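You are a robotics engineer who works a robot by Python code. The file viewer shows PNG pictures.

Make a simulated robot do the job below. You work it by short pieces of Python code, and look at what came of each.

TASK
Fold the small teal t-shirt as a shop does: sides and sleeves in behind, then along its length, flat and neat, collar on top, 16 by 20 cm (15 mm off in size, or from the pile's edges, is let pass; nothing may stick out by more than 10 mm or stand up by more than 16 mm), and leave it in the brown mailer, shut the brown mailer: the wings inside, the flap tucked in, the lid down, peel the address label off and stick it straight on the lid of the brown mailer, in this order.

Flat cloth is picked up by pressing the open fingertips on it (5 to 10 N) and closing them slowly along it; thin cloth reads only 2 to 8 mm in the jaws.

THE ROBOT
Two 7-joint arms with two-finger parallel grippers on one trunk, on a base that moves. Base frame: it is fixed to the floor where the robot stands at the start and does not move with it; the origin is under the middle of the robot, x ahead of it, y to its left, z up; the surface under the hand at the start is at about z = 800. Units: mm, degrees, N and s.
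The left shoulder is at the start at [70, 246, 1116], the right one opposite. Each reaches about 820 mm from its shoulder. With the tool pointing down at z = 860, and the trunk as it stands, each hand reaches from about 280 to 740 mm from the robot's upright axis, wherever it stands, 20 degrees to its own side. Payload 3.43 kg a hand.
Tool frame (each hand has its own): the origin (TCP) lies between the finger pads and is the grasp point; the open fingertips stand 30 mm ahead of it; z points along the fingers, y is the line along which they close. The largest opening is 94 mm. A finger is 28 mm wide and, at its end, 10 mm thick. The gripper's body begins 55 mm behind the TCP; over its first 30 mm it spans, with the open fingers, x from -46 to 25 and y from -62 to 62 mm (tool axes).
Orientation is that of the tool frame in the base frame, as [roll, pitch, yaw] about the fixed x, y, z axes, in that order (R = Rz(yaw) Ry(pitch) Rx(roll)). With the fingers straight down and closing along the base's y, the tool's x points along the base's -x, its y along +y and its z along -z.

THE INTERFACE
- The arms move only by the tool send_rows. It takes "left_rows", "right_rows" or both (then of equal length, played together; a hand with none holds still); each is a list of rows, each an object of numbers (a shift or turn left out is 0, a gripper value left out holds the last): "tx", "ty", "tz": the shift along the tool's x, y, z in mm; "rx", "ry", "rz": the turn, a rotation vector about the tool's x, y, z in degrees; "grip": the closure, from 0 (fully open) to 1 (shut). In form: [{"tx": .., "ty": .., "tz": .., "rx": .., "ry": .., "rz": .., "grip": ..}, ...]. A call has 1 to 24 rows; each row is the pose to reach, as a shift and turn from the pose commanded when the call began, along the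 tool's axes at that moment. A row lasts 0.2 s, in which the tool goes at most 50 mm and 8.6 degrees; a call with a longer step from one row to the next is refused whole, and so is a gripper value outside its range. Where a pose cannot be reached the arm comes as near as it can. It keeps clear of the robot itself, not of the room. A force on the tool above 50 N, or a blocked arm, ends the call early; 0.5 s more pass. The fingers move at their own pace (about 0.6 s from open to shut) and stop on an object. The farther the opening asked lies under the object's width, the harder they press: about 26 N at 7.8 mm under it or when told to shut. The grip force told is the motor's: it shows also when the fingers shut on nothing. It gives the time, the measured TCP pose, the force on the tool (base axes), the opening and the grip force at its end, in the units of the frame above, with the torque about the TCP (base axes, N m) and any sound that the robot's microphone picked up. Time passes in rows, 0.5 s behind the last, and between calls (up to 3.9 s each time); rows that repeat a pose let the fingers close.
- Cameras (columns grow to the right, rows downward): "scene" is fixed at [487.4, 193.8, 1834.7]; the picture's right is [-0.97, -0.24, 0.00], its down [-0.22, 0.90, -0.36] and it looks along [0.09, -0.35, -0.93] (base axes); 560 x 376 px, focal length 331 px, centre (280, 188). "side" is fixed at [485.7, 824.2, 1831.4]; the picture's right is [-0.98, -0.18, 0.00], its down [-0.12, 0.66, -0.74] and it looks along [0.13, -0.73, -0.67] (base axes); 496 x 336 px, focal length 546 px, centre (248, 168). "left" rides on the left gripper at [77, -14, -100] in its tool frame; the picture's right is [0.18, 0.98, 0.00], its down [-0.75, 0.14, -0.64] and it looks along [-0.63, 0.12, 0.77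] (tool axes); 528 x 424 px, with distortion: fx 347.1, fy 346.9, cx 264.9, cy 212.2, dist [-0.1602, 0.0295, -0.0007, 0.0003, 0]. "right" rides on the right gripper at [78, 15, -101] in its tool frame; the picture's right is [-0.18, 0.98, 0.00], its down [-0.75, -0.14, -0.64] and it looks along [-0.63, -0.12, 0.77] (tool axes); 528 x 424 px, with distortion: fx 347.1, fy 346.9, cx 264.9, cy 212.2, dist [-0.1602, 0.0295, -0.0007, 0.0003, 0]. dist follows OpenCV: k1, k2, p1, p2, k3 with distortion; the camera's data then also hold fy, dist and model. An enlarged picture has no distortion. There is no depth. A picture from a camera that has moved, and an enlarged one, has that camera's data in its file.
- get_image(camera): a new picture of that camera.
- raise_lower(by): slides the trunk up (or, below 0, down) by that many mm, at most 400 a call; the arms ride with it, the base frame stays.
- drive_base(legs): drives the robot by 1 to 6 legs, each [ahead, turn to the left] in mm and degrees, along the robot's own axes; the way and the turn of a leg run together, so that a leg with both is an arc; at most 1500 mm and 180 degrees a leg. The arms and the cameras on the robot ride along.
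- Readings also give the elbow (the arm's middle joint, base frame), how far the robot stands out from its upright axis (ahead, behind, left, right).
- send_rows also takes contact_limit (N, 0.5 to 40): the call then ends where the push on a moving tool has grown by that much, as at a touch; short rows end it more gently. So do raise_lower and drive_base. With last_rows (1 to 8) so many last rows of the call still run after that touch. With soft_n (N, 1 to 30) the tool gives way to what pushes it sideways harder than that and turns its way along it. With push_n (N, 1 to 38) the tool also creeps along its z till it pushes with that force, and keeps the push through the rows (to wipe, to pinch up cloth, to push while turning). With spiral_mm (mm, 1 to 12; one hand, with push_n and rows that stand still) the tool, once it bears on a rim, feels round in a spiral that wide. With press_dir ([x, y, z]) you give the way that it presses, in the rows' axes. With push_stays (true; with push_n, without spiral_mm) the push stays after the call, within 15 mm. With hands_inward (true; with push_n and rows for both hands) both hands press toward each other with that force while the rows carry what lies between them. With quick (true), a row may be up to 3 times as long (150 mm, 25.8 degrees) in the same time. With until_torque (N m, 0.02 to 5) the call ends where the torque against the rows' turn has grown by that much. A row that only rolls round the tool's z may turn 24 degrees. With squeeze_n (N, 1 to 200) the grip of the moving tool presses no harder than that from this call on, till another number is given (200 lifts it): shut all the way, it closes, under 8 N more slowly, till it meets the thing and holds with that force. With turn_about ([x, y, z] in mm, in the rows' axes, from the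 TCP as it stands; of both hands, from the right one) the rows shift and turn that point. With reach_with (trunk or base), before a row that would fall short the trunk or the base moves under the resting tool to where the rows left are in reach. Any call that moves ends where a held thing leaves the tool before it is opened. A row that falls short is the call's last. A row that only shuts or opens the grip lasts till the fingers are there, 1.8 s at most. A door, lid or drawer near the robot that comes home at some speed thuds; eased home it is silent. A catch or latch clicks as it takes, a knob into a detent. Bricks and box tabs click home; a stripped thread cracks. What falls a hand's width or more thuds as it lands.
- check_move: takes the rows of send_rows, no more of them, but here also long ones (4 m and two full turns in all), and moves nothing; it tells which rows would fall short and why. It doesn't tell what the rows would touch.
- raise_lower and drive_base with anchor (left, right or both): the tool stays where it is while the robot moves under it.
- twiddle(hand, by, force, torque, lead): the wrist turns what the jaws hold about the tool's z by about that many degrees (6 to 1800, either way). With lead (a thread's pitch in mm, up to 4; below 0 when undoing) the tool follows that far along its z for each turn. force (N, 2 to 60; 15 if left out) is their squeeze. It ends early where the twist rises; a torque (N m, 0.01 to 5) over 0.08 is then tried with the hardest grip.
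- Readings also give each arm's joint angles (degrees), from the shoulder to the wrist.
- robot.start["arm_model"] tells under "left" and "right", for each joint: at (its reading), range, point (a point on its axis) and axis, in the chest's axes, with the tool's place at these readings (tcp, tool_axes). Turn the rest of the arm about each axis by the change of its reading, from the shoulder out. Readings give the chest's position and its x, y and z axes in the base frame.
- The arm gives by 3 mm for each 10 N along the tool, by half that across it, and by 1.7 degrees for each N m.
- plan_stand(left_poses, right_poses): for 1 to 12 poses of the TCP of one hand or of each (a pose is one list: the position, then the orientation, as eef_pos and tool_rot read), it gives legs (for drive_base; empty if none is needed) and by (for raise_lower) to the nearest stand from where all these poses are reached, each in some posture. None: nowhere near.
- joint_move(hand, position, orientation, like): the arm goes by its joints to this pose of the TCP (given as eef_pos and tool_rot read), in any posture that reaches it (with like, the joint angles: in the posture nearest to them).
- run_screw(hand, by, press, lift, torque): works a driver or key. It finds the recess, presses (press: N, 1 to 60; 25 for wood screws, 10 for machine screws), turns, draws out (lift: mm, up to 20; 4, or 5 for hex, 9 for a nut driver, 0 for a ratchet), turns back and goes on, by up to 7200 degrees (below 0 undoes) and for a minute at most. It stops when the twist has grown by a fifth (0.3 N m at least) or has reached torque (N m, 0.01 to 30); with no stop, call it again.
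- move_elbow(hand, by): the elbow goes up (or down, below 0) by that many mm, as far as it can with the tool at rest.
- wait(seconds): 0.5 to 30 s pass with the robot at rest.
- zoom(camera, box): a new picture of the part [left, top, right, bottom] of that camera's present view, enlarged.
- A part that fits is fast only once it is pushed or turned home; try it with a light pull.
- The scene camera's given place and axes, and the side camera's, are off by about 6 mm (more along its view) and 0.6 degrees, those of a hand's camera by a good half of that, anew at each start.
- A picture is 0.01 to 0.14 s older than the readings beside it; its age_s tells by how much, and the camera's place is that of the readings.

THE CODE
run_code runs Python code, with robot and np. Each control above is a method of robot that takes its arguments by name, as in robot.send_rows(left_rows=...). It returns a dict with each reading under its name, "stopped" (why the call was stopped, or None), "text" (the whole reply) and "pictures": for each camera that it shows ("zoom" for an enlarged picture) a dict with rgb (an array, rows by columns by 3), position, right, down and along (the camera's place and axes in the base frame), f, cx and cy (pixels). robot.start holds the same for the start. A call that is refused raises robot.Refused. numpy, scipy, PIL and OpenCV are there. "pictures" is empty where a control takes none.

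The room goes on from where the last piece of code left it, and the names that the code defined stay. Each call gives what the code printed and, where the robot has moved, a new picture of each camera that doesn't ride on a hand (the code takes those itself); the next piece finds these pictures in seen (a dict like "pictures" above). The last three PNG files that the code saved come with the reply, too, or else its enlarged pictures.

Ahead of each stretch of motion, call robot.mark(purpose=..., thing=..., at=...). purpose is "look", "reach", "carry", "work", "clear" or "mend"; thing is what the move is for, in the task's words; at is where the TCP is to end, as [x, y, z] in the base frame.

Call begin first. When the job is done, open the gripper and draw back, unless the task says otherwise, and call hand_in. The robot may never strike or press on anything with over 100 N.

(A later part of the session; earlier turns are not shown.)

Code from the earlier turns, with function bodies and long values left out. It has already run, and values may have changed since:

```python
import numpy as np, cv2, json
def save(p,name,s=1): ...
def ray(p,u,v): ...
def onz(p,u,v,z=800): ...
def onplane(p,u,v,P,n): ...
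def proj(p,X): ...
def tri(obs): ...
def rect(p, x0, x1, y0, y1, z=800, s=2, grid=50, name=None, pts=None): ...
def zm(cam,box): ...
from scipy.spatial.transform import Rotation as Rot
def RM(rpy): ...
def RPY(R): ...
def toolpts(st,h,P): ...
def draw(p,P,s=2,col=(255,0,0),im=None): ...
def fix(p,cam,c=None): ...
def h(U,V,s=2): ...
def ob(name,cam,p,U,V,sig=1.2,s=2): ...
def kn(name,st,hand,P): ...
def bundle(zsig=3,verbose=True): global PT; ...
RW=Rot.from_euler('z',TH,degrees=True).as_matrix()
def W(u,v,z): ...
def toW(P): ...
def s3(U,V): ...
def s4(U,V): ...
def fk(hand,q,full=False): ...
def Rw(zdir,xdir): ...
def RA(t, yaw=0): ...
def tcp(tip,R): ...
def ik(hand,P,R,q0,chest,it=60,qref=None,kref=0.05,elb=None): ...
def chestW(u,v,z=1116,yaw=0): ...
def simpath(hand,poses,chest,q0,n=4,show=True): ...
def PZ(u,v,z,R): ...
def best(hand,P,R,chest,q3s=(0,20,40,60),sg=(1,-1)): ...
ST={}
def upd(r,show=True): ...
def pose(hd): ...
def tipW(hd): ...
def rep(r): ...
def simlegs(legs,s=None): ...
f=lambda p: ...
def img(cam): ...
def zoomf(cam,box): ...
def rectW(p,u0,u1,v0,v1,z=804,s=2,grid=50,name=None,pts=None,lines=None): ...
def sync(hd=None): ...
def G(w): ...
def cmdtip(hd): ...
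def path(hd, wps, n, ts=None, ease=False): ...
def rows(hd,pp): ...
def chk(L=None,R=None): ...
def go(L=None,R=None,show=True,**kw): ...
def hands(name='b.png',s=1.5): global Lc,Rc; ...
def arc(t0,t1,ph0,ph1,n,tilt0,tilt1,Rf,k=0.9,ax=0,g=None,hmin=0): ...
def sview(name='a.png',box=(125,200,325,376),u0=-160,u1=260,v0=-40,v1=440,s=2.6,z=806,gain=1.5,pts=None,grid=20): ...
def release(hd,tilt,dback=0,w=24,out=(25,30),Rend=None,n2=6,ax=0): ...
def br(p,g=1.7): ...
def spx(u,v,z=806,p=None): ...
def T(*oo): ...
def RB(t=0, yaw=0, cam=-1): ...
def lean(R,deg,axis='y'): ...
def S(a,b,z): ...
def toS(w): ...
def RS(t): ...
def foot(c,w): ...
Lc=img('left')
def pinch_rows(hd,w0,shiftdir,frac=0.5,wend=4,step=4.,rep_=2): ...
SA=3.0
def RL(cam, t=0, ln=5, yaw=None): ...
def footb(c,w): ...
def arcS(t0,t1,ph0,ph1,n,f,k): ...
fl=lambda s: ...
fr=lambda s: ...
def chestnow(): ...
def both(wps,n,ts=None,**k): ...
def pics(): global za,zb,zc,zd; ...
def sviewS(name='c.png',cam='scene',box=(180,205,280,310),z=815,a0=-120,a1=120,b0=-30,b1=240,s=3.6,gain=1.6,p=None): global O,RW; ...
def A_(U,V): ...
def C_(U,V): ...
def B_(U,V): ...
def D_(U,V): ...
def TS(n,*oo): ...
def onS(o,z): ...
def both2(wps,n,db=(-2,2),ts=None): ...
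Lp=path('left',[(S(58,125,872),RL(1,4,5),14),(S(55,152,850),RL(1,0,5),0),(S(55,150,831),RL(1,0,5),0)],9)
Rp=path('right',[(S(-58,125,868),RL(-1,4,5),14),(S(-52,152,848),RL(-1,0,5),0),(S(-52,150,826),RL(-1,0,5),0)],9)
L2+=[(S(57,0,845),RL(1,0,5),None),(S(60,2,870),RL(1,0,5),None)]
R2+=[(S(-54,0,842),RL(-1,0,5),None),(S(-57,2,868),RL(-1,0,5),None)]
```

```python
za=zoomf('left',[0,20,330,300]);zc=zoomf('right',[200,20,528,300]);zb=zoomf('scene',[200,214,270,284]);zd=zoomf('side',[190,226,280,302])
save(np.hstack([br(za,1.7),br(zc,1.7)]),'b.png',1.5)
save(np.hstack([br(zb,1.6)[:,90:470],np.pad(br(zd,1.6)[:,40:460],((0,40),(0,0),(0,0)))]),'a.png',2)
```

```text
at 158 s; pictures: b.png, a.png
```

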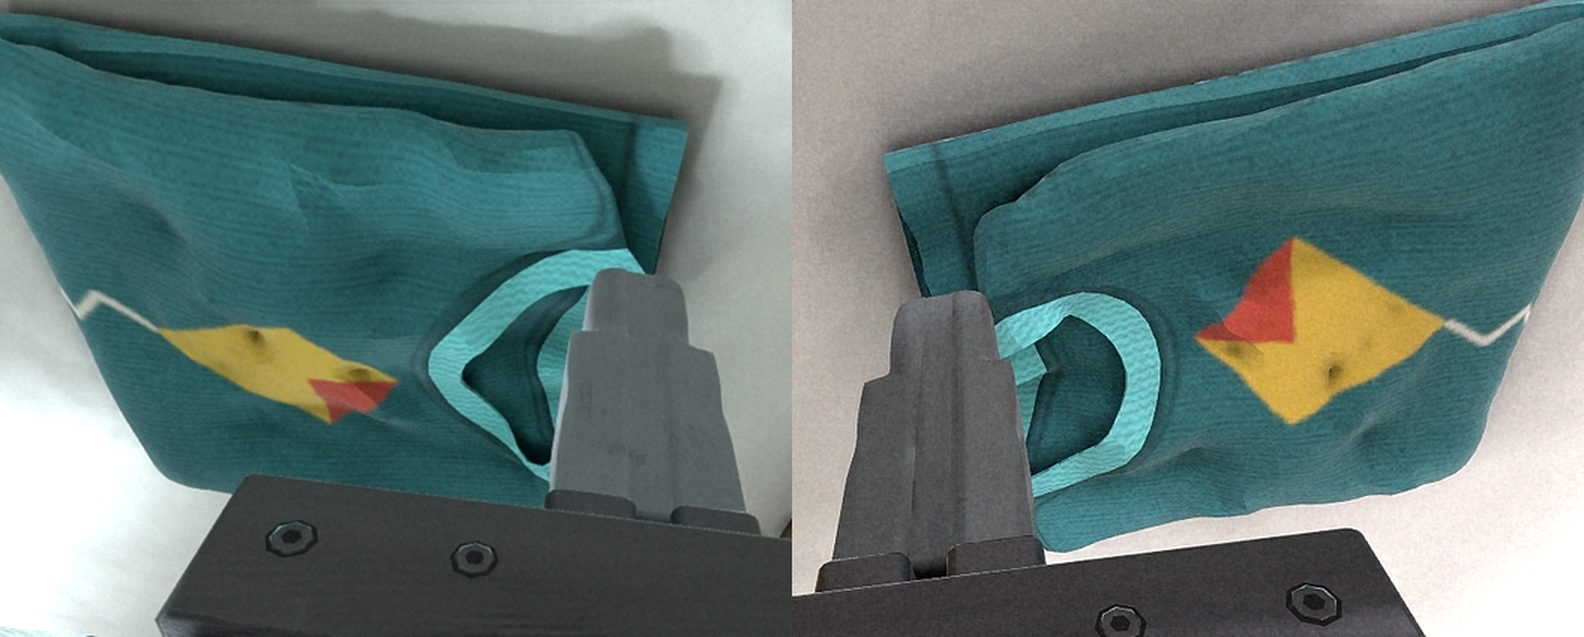

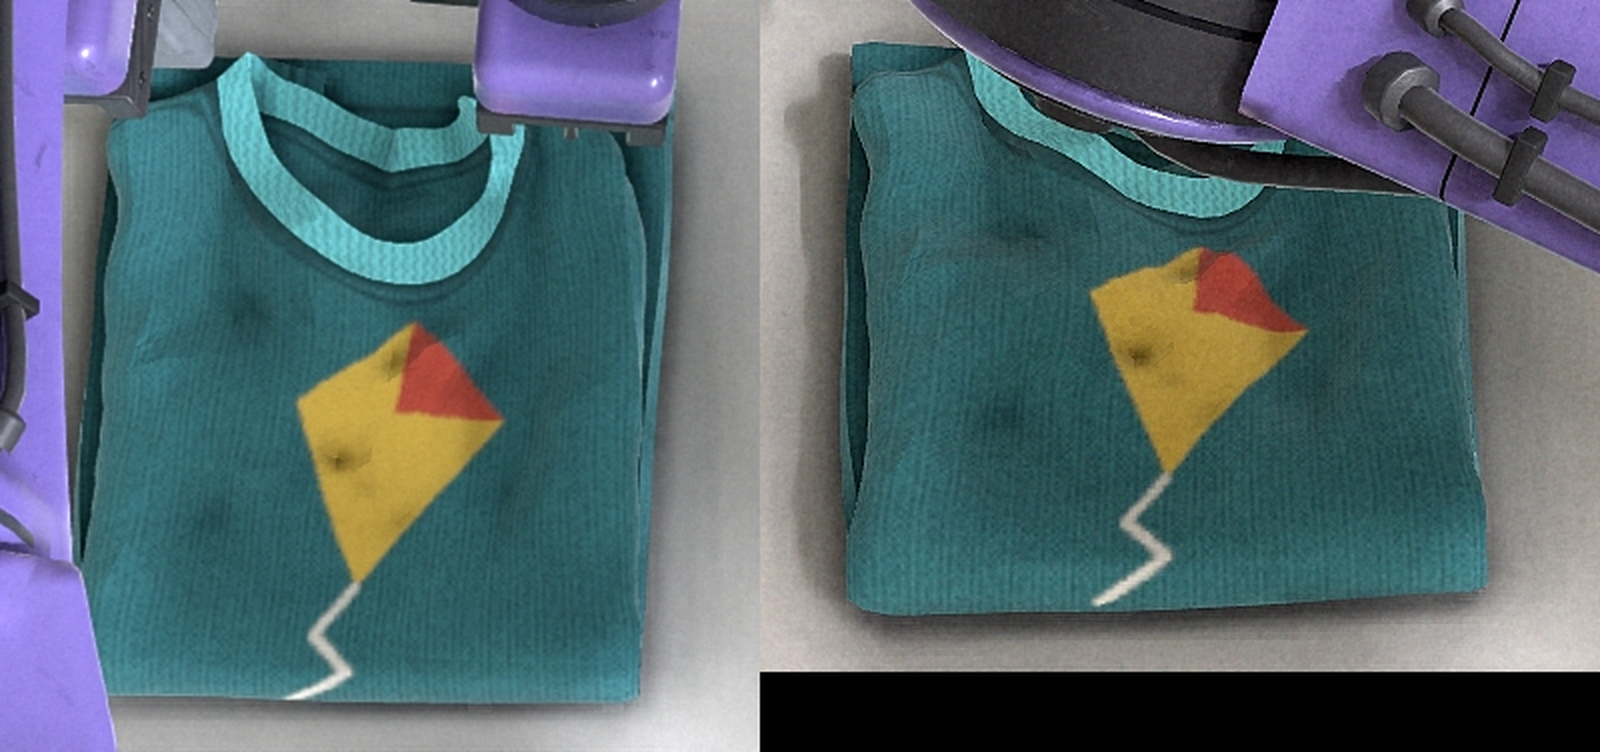

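```python
def B_(U,V): return (zb,*h(U+180,V,2))
def D_(U,V): return (zd,*h(U-760+80,V,2))
TS('kite bottom',B_(359,583),D_(1169,474),A_(158,330),C_(1447,321))
TS('kite far',B_(297,402),D_(1090,293),C_(1293,424))
TS('kite near',B_(503,420),D_(1309,329),A_(332,423),C_(1296,237))
TS('kite top',B_(416,321),A_(399,381),C_(1195,337))
TS('kite mid',B_(396,411),D_(1194,310),A_(308,380),C_(1295,342))
TS('string',B_(350,673),D_(1170,557),A_(82,316))
TS('collar front',B_(400,286),A_(429,360),C_(1161,365))
TS('far corner',B_(110,125),A_(577,133),D_(856,92))
TS('far neck',B_(218,80),A_(626,249))
TS('near neck',B_(520,130),C_(985,305))
TS('dent',B_(340,460),D_(1137,355),A_(257,337),C_(1333,372))
def sweep(views,a0=-95,a1=95,b0=-25,b1=185,zs=np.arange(800,852,1.0),s=2,win=25):
    A=a1-np.arange(int((a1-a0)*s))/s;Bv=b1-np.arange(int((b1-b0)*s))/s
    AA,BB=np.meshgrid(A,Bv,indexing='ij')
    Rs=RW@Rot.from_euler('z',SA,degrees=True).as_matrix();Os=W(*S(0,0,0))
    gs=[]
    for p in views:
        rgb=p['rgb'].astype(np.float32);g=np.log(rgb.sum(2)+20)
        m=((rgb[...,1]>rgb[...,0]*1.35)&(rgb[...,1]>rgb[...,2]*0.8))|(rgb[...,0]>rgb[...,2]*1.8)
        gs.append((g,m.astype(np.float32)))
    sc=[]
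    for z in zs:
        X=np.stack([AA,BB,np.full_like(AA,z)],-1)@Rs.T+Os;ims=[]
        for p,(g,m) in zip(views,gs):
            uv=proj(p,X).astype(np.float32);I=cv2.remap(g,uv[...,0],uv[...,1],cv2.INTER_LINEAR);M=cv2.remap(m,uv[...,0],uv[...,1],cv2.INTER_LINEAR)
            I=cv2.GaussianBlur(I,(0,0),1.3)-cv2.GaussianBlur(I,(0,0),5)
            I=I/np.sqrt(cv2.GaussianBlur(I*I,(0,0),win/4)+1e-6);ims.append((I,M))
        tot=0;wt=0
        for i in range(len(ims)):
            for j in range(i):
                M=ims[i][1]*ims[j][1];tot=tot+ims[i][0]*ims[j][0]*M;wt=wt+M
        sc.append(cv2.GaussianBlur(tot,(0,0),win/3)/(cv2.GaussianBlur(wt,(0,0),win/3)+0.3))
    sc=np.array(sc);from scipy.ndimage import gaussian_filter1d as gf
    sc=gf(sc,0.8,axis=0);return A,Bv,zs[sc.argmax(0)],sc.max(0)
def showH(A,Bv,H,C,step=24,th=0.12):
    print('   b:',' '.join('%3d'%b for b in Bv[step//2::step]))
    for i in range(step//2,len(A),step): print('%5d'%A[i],' '.join('%3d'%(H[i,j]-800) if C[i,j]>th else '  .' for j in range(step//2,len(Bv),step)))
showH(*sweep([za,zb,zc,zd]))
```

```text
kite bottom [ -4.6 143.5 822.3] [0.7, 0.2, 1.2, 0.6]
kite far [ 15.7  96.2 836.2] [0.5, 0.4, 0.9]
kite near [-40.6  95.3 819. ] [0.8, 0.5, 1.2, 0.2]
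kite top [-13.1  69.1 821. ] [1.2, 1.1, 0.3]
kite mid [-11.1  96.3 828.8] [0.8, 0.3, 1.1, 0.6]
string [ -4.7 167.7 820.9] [0.4, 0.1, 0.5]
collar front [ -4.9  59.1 819.5] [2.8, 2.1, 1.3]
far corner [ 81.7  18.8 827.8] [2.0, 2.1, 0.3]
far neck [ 52.1   1.8 824.9] [1.2, 1.2]
near neck [-37.6   8.8 820.5] [0.8, 0.8]
dent [  3.6 110.1 828. ] [0.3, 0.4, 0.6, 0.5]
   b: 179 167 155 143 131 119 107  95  83  71  59  47  35  23  11  -1 -13
   89   .   .   .   .   .   .   .   .  20  22  23  21  22  23   0   .   .
   77   .   .   .  20  21  21  21  21  21  22  23  21  22  32  34   .   4
   65   .   .   .   .   .   .   .  34  35  34   0  45  45  29  25  29   .
   53   .   .   .  30  31  36  36  37  37  29  27  28  26  23  23  27  15
   41  25   .  26  27  28  31  39  37   .  27  26  26  26  23  22  27   .
   29  26  22  25   .  28   .  39  38   .  28   .  32  29  23  22   0   1
   17   6  22  47   .  29  29  34  36  34  33  32  33  30   .  11   .   .
    5  15  21  22  24  28  29  29  35  32   .  27  28  29   8  50   .   .
   -7   6  21  35  24  25  28  29  28  26  24  23  26   .  17  31   .   .
  -19   .  25  44  25  25  25   .  27  26  23  19  19  18  16  16   .   .
  -31   .  25   .  28   .  24  21  20  20  23  19  18  19  33   1   .   .
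  -43   .   .   .  51  26  23  23  19   .  18  19  21   .  30  33   .   .
  -55   .  37   .   .  31  31  30  23   .   .   .  29  29  51   .   .   .
  -67   .  23  42   .  31  31  33  32  33  31  30  30   .  26  25   .   .
  -79   .   0  27   .  27  26  12  31  24  24  23  24  23  27  17   .   .
  -91   .  17  21   .   0   .  12   .  17  18  17  42  12  12   .   .   .
at 158 s; pictures: none, as the robot has not moved
```

```python
robot.mark(purpose='work',thing='teal t-shirt: hold the hem and roll the fold to length',at=W(*S(-40,160,845)).tolist())
Rq=RL(-1,10,0);Lq=RL(1,-8,0)
Rp=path('right',[(S(-66,-6,840),Rq,0),(S(-66,-4,812),Rq,0)],10,ts=[6,10])
Lp=path('left',[(S(45,110,880),RL(1,-4,3),0),(S(-38,143,850),Lq,0),(S(-40,143,835),Lq,0)],10,ts=[4,8.5,10])
if chk(Lp,Rp):
    r=go(Lp,Rp)
    r=go(None,[Rp[-1]]*6,push_n=5,push_stays=True)
    r=go(path('left',[(S(-40,143,815),None,None)],4))
pics()
```

```text
every row is in reach
t 160.4 stopped: None base [181.1, 102.7, -21.1] chest z 1165.8
  extra {"left joints allow a turn about the tool's z of": [110.0, -340.0], "right joints allow a turn about the tool's z of": [170.0, -230.0]}
  left tip [-47.  145.3 834.9] z [ 0.01 -0.14 -0.99] x [1.   0.05 0.  ] F [ 0.5 -0.4 -0.7] w 0.0 gf 20.4 q [119, 37, 38, 122, -76, -50, -59] elb [ -22.  437. 1263.]
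  right tip [-64.9  -2.6 812. ] z [-0.01  0.17 -0.98] x [-1.   -0.05  0.  ] F [-0.5 -0.   0.3] w 0.0 gf 18.3 q [76, 21, 85, 87, -68, -88, 59] elb [-339. -220. 1096.]
t 162.0 stopped: None base [181.1, 102.7, -21.1] chest z 1165.8
  extra {'left_mean force': [0.53, -0.4, -0.67], 'right_mean force': [-0.11, -0.34, 1.06], 'right_still pressing with': 5, "right joints allow a turn about the tool's z of": [170.0, -230.0]}
  left tip [-47.  145.3 835. ] z [ 0.01 -0.14 -0.99] x [1.   0.05 0.  ] F [ 0.4 -0.4 -0.5] w 0.0 gf 20.2 q [119, 37, 38, 122, -76, -50, -59] elb [ -22.  437. 1263.]
  right tip [-65.4  -1.4 806.8] z [-0.01  0.17 -0.98] x [-1.   -0.05  0.  ] F [-0.2 -0.4  1.9] w 0.0 gf 18.4 q [76, 21, 85, 86, -69, -88, 59] elb [-338. -219. 1093.]
t 163.2 stopped: None base [181.1, 102.7, -21.1] chest z 1165.9
  extra {'right_still pressing with': 5, "left joints allow a turn about the tool's z of": [110.0, -350.0]}
  left tip [-46.5 145.2 815.5] z [ 0.01 -0.14 -0.99] x [1.   0.05 0.  ] F [-0.1 -0.4 -0.7] w 0.0 gf 20.1 q [116, 35, 38, 120, -79, -48, -58] elb [ -18.  428. 1253.]
  right tip [-65.3  -1.4 805.4] z [-0.01  0.17 -0.98] x [-1.   -0.05  0.  ] F [-0.4 -0.8  4.5] w 0.0 gf 18.3 q [76, 21, 85, 86, -69, -87, 58] elb [-338. -219. 1093.]
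at 163 s; pictures: scene, side, b.png, a.png
```

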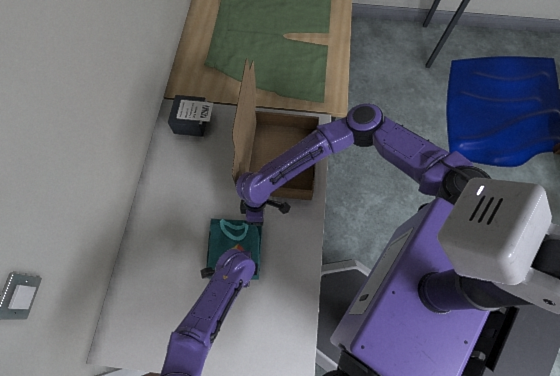

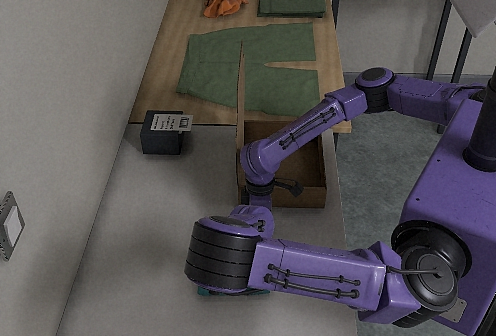

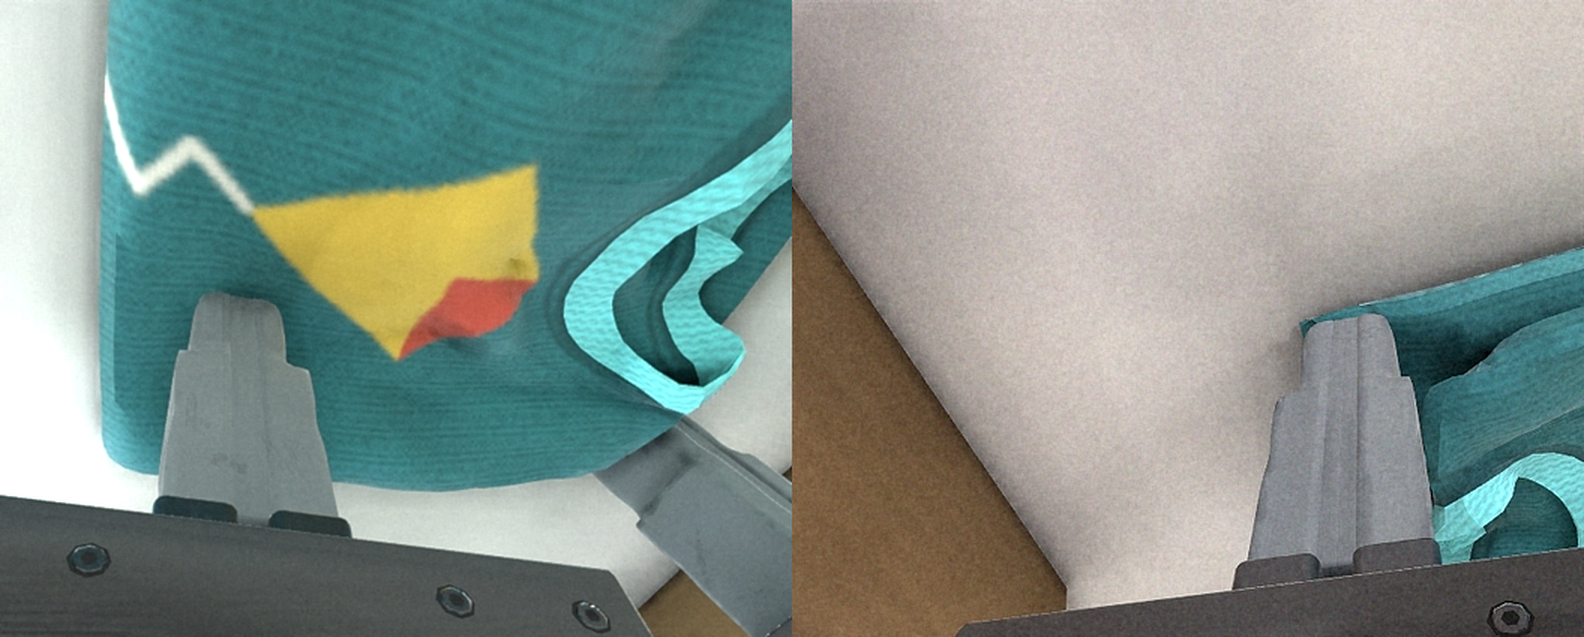

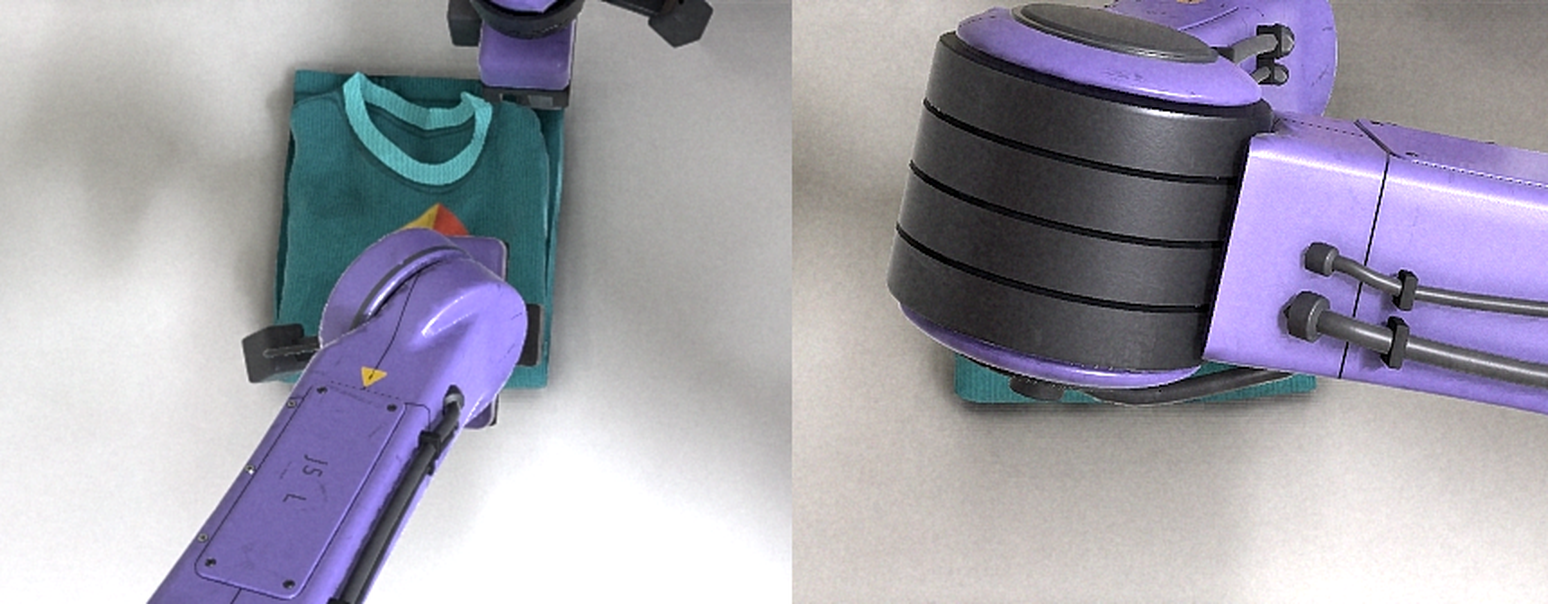

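```python
r=go(path('left',[(S(-40,143,812.5),None,None),(S(-41,158,812.5),None,None)],8,ts=[2,8]))
pics()
```

```text
t 165.4 stopped: None base [181.1, 102.7, -21.1] chest z 1165.8
  extra {'right_still pressing with': 5, "left joints allow a turn about the tool's z of": [110.0, -360.0]}
  left tip [-48.5 160.2 812.9] z [ 0.01 -0.14 -0.99] x [1.   0.05 0.  ] F [ 0.2 -1.3  0. ] w 0.0 gf 20.2 q [117, 38, 36, 122, -81, -47, -58] elb [ -19.  440. 1254.]
  right tip [-65.3  -1.4 805.5] z [-0.01  0.17 -0.98] x [-1.   -0.05  0.  ] F [-0.1 -0.8  4.3] w 0.0 gf 18.8 q [76, 21, 85, 86, -69, -87, 58] elb [-338. -219. 1093.]
at 165 s; pictures: scene, side, b.png, a.png
```

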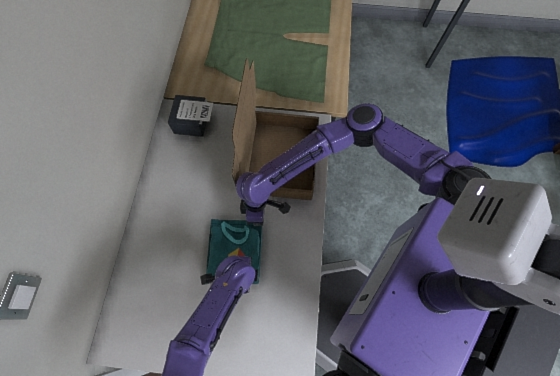

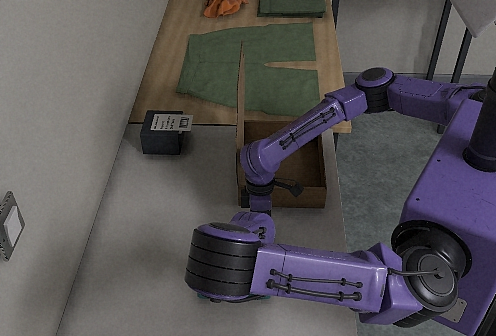

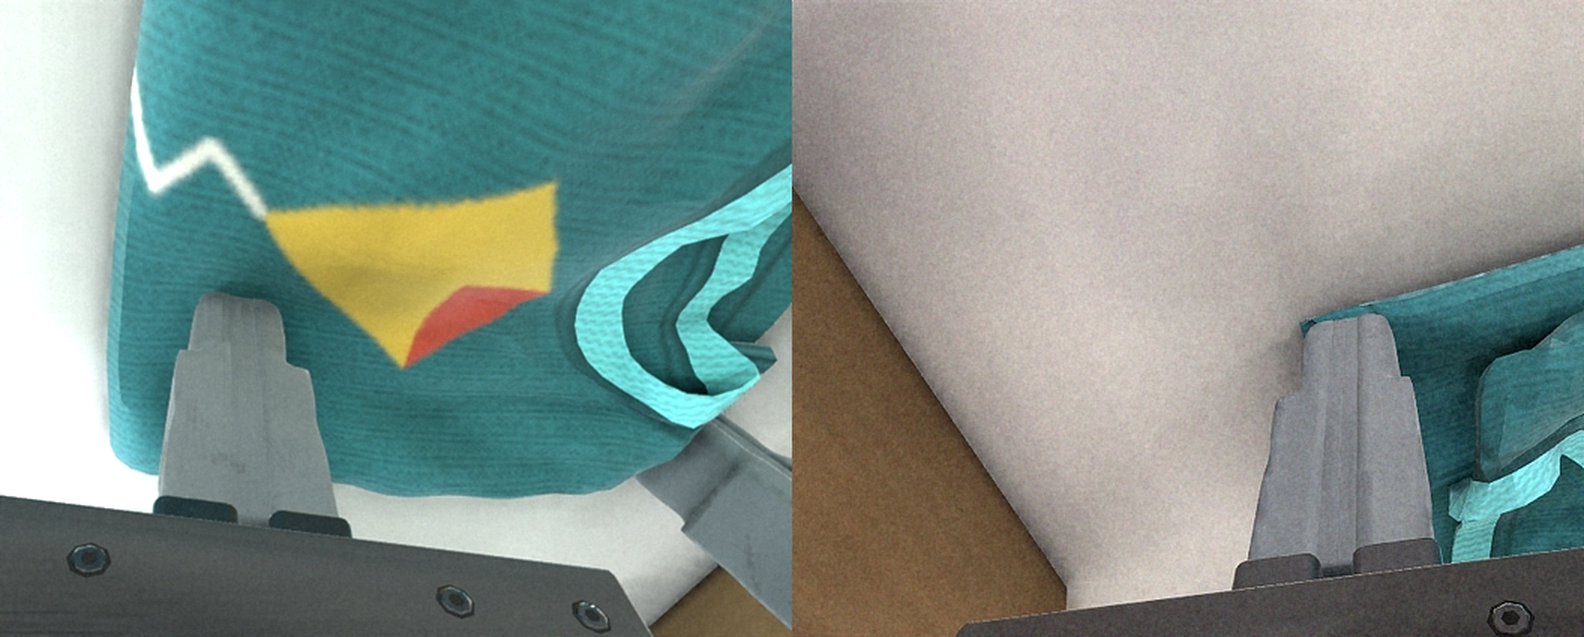

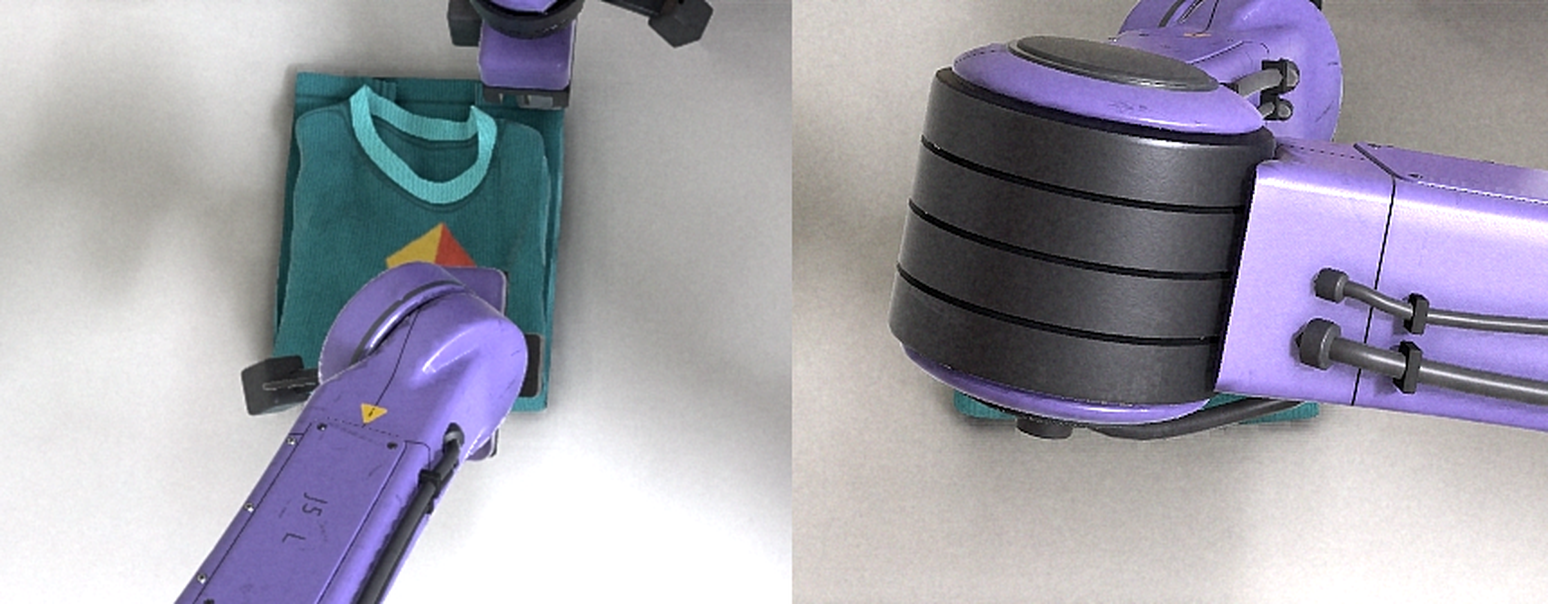

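```python
sync('right')
robot.mark(purpose='reach',thing='folded teal t-shirt, its two long sides',at=W(*S(60,88,835)).tolist())
Lp=path('left',[(S(-41,160,845),Lq,0),(S(20,150,880),RA(-5,-50),30),(S(64,90,872),RS(-12),52)],17,ts=[2.5,9,17])
Rp=path('right',[(S(-67,-8,842),Rq,0),(S(-85,30,875),RA(5,55),30),(S(-68,88,872),RS(12),52)],17,ts=[2.5,9,17])
if chk(Lp,Rp): r=go(Lp,Rp)
hands()
zb=zoomf('scene',[190,210,280,290])
a=sviewS(p=zb,z=810,b0=-40,b1=220,name=None,s=3);b=sviewS(p=Lc,z=810,b0=-40,b1=220,name=None,s=3);c=sviewS(p=Rc,z=810,b0=-40,b1=220,name=None,s=3)
save(a,'a.png');save(np.hstack([b,c]),'c.png')
```

```text
every row is in reach
t 169.4 stopped: None base [181.1, 102.7, -21.1] chest z 1164.9
  extra {"left joints allow a turn about the tool's z of": [190.0, -220.0], "right joints allow a turn about the tool's z of": [0.0, -350.0]}
  left tip [ 60.1  98.1 871.8] z [-0.21 -0.01 -0.98] x [-0.06  1.   -0.  ] F [-0.6  0.2 -0.8] w 51.9 gf 0.0 q [116, 19, 34, 82, -18, -70, -9] elb [ -30.  349. 1268.]
  right tip [-72.2  89.7 870.9] z [ 0.21  0.01 -0.98] x [-0.06  1.    0.  ] F [-1.1 -0.5 -0.3] w 52.1 gf 0.1 q [105, 6, 64, 102, -73, -68, 172] elb [-292. -163. 1229.]
at 169 s; pictures: scene, side, b.png, a.png, c.png
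```

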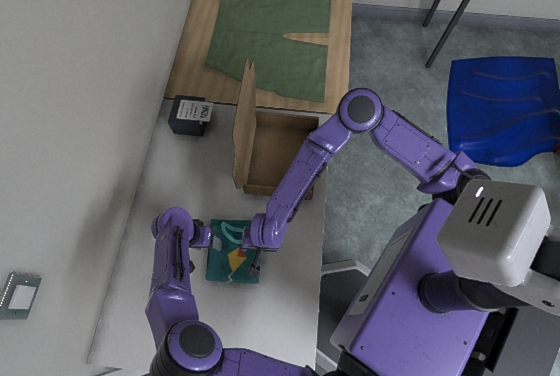

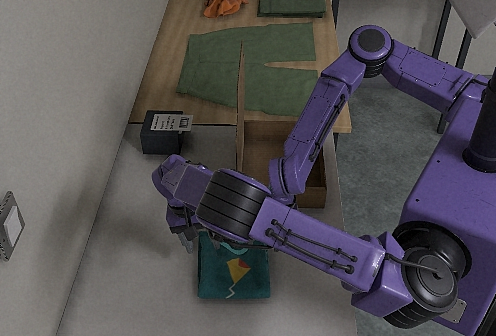

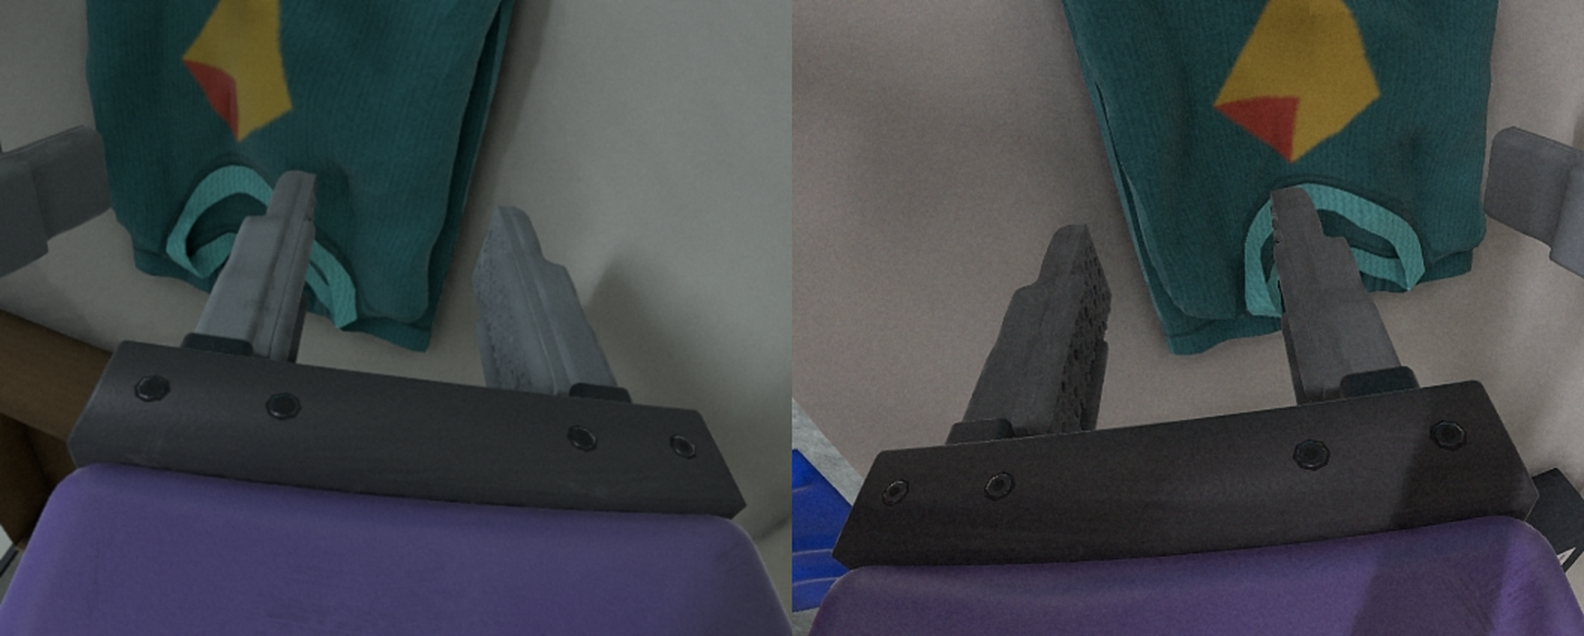

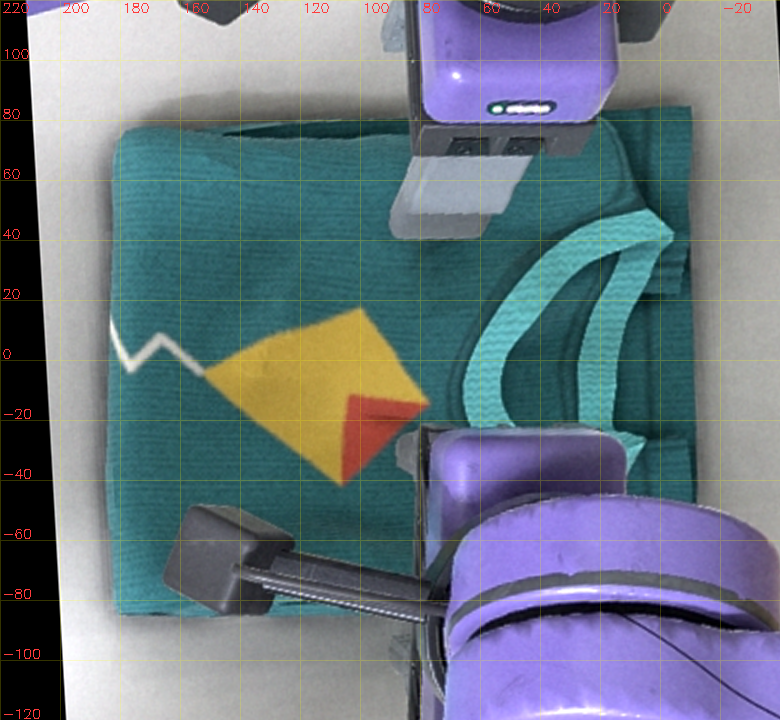

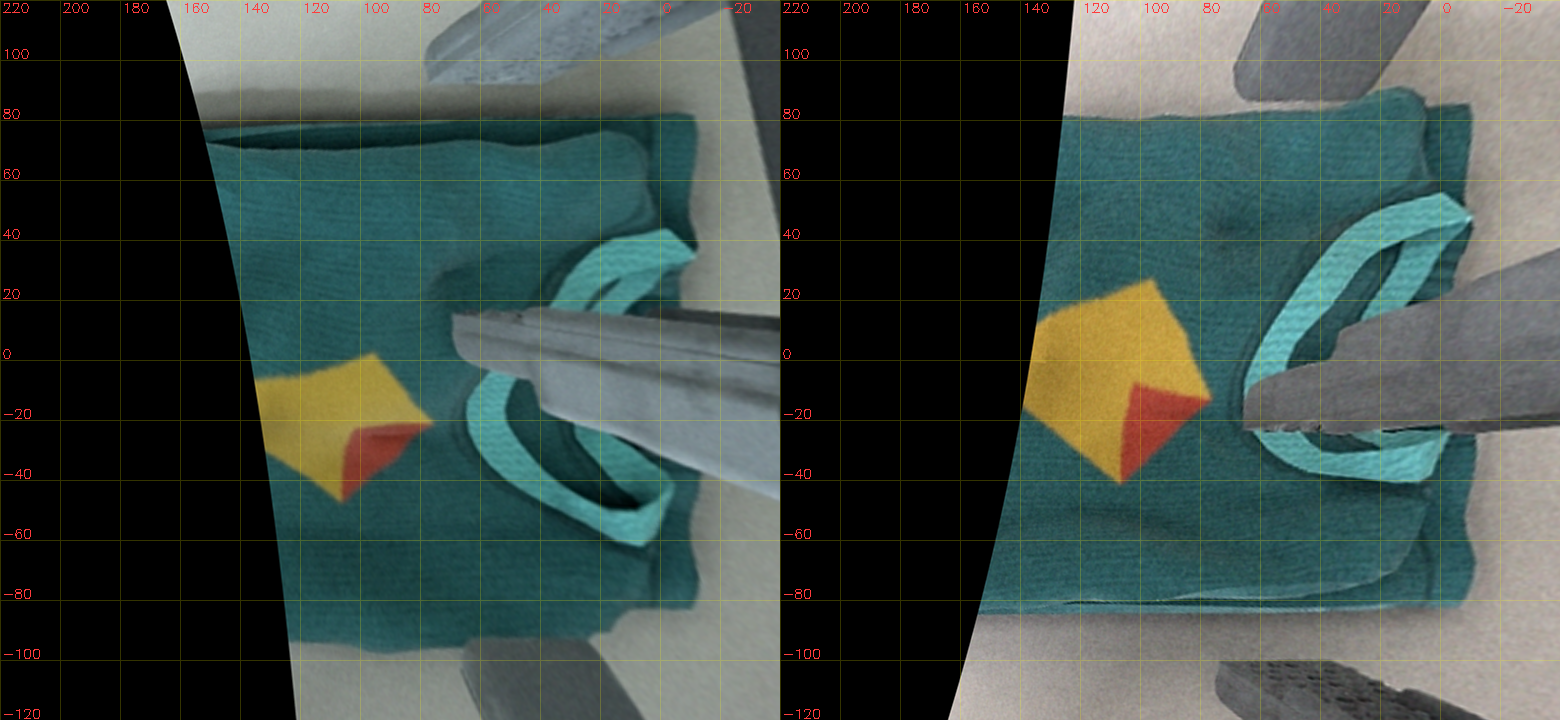

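```python
Lp=path('left',[(S(61,89,840),RS(-13),52),(S(60.5,89,815),RS(-13),52)],6)
Rp=path('right',[(S(-64,89,840),RS(12),52),(S(-64,89,813),RS(12),52)],6)
if chk(Lp,Rp):
    r=go(Lp,Rp); r=go([Lp[-1]]*6,[Rp[-1]]*6,push_n=7)
print(ST['left_wrist_torque']@RW,ST['right_wrist_torque']@RW, toS(tipW('left')),toS(tipW('right')))
Lc=img('left');Rc=img('right');save(np.hstack([br(Lc),br(Rc)]),'b.png',1.5)
save(np.hstack([br(zm('scene',[180,200,290,300]),1.5)[:336],br(zm('side',[170,200,300,310]),1.5)]),'a.png',1.5)
```

```text
every row is in reach
t 171.1 stopped: None base [181.1, 102.7, -21.1] chest z 1165.3
  extra {"left joints allow a turn about the tool's z of": [180.0, -220.0], "right joints allow a turn about the tool's z of": [0.0, -340.0]}
  left tip [ 56.8  96.7 815.2] z [-0.23 -0.01 -0.97] x [-0.05  1.   -0.  ] F [-0.6  0.4 -0.3] w 51.9 gf 0.1 q [109, 17, 34, 77, -20, -65, -12] elb [ -22.  334. 1233.]
  right tip [-67.6  90.4 811.9] z [ 0.21  0.01 -0.98] x [-0.06  1.    0.  ] F [-0.8 -0.5  0.1] w 52.1 gf 0.1 q [98, 3, 60, 97, -80, -63, 172] elb [-280. -153. 1193.]
t 172.5 stopped: None base [181.1, 102.7, -21.1] chest z 1165.4
  extra {'left_mean force': [0.31, 0.85, 3.38], 'right_mean force': [-0.94, -1.61, 3.4], "left joints allow a turn about the tool's z of": [180.0, -220.0], "right joints allow a turn about the tool's z of": [0.0, -340.0]}
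  left tip [ 55.   96.5 808.2] z [-0.22 -0.01 -0.98] x [-0.06  1.   -0.  ] F [0.8 1.1 9. ] w 51.8 gf 0.0 q [108, 17, 34, 77, -21, -63, -12] elb [ -21.  331. 1229.]
  right tip [-67.1  90.8 807.5] z [ 0.21  0.01 -0.98] x [-0.06  1.    0.  ] F [-1.2 -2.1  7.4] w 51.9 gf 0.0 q [98, 2, 60, 96, -80, -63, 172] elb [-278. -150. 1190.]
[ 0.00472587 -0.3139708  -0.01      ] [0.00330648 0.16121125 0.03      ] [ 58.75293061  88.51700341 808.21111979] [-63.5503162   89.24422056 807.4665029 ]
at 173 s; pictures: scene, side, b.png, a.png
```

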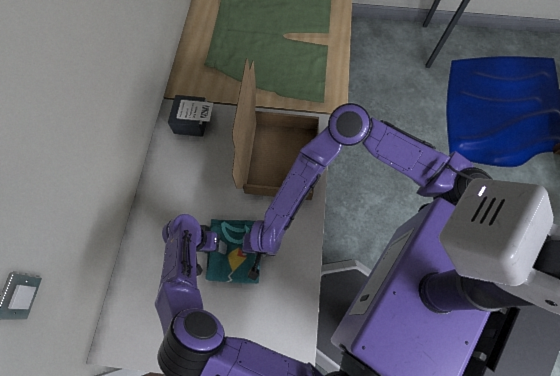

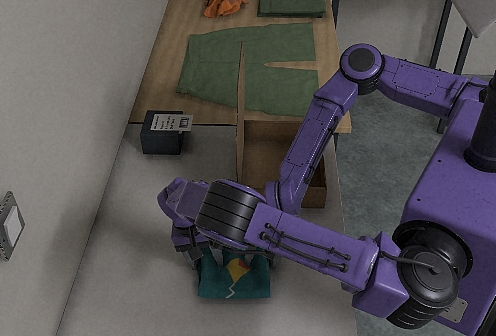

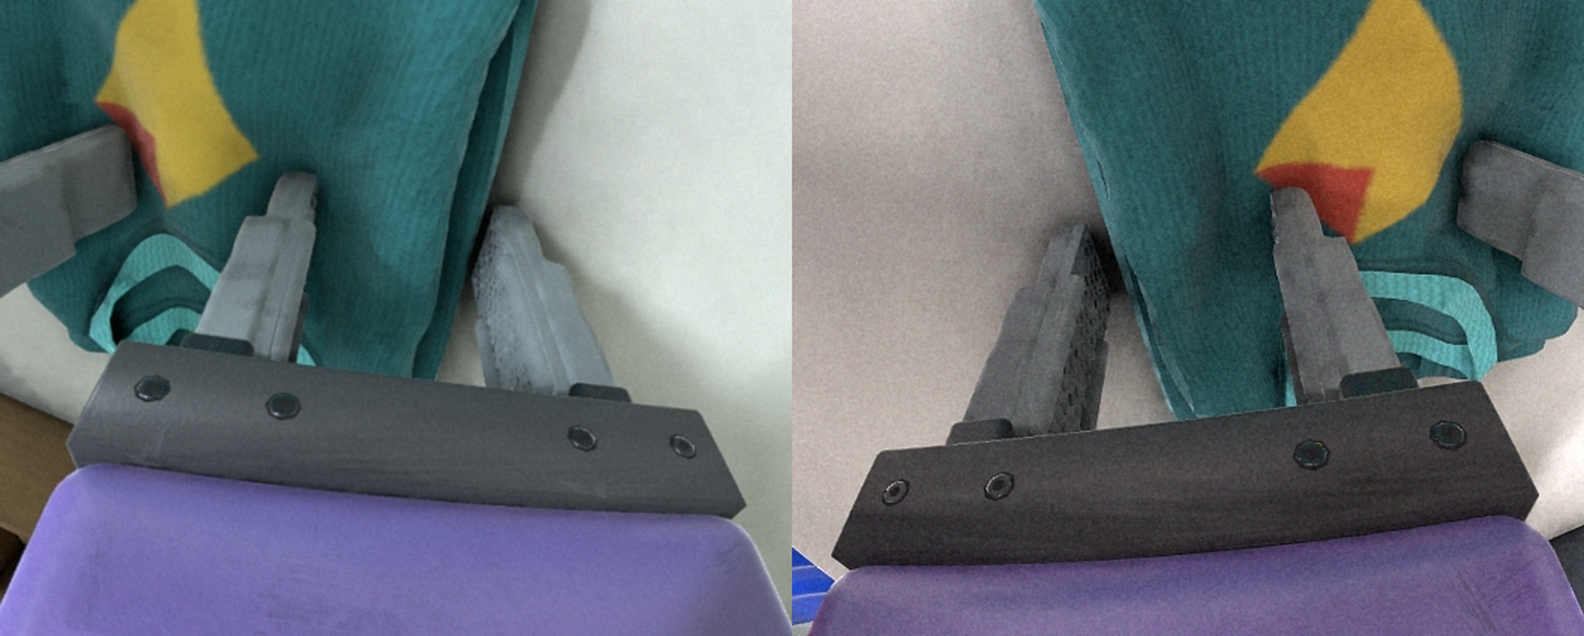

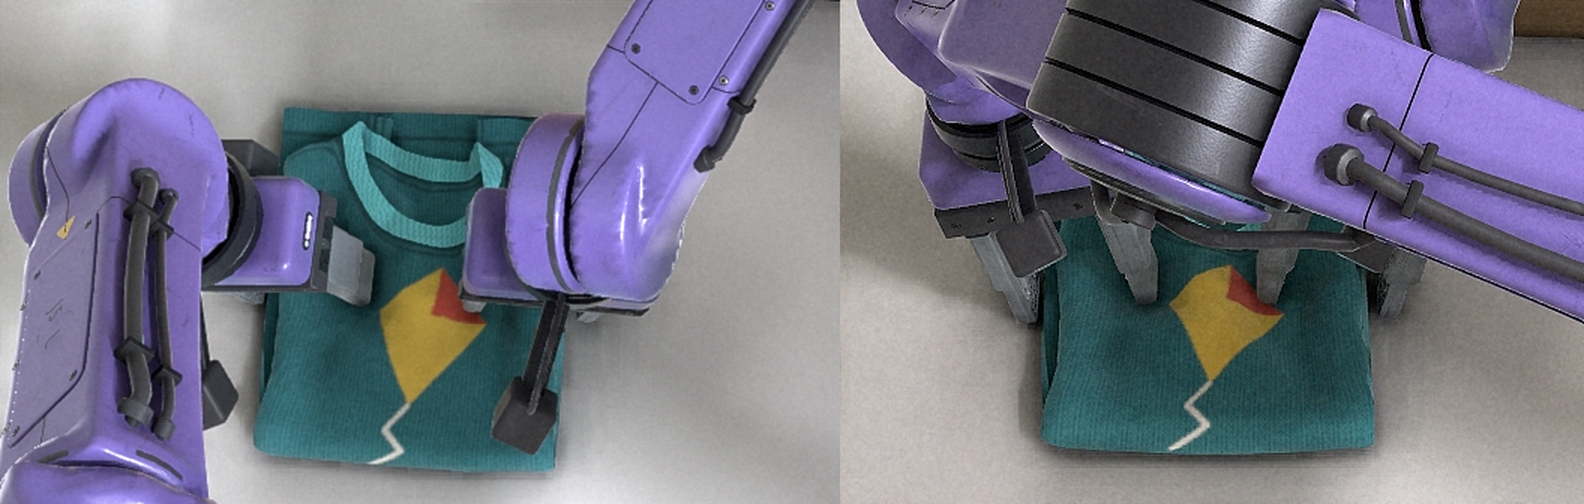

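```python
def side_pinch(hd,ai,b,zi0,zi,zo,sg,t0):
    ws=[48,48,44,44,40,40,36,36,32,32,28,28,24,24,20,20,0,0,0,0]
    eff=np.maximum(ws,18.);sm=np.convolve(np.r_[52,eff,eff[-1]],[0.15,0.35,0.5],'valid');out=[]
    for i,(w_,e) in enumerate(zip(ws,sm)):
        z_i=zi0+(zi-zi0)*min(1,(i+1)/4)
        t=min(np.arcsin((z_i-zo)/e),np.radians(21))
        out.append((S(ai+sg*e/2*np.cos(t),b,max(z_i-e/2*np.sin(t),0)-2.0),RS(-sg*np.degrees(t)),G(w_)))
    return out
robot.mark(purpose='work',thing='folded teal t-shirt: pinch both long sides',at=W(*S(52,89,836)).tolist())
Lp=side_pinch('left',33.4,88.5,814,812.3,802.3,1,13);Rp=side_pinch('right',-38.1,89,812.9,811,802,-1,12)
if chk(Lp,Rp): r=go(Lp,Rp,push_n=7)
print(ST['left_wrist_torque']@RW,ST['right_wrist_torque']@RW, toS(tipW('left')),toS(tipW('right')))
def pics2():
    global Lc,Rc
    Lc=img('left');Rc=img('right');save(np.hstack([br(Lc),br(Rc)]),'b.png',1.5)
    save(np.hstack([br(zm('scene',[180,200,290,300]),1.5)[:336],br(zm('side',[170,200,300,310]),1.5)]),'a.png',1.5)
pics2()
```

```text
right hand would fall short: row 16, 17, 18, 19, 20 (row 16: joint 7 at its end (1 is at the shoulder); short by 3.0 mm and 2.0 degrees; another posture of the arm reaches the last pose; with reach_with the robot looks for a place from which the rows are in reach)
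[ 0.00472587 -0.3139708  -0.01      ] [0.00330648 0.16121125 0.03      ] [ 58.75293061  88.51700341 808.21111979] [-63.5503162   89.24422056 807.4665029 ]
at 173 s; pictures: scene, side, b.png, a.png
```

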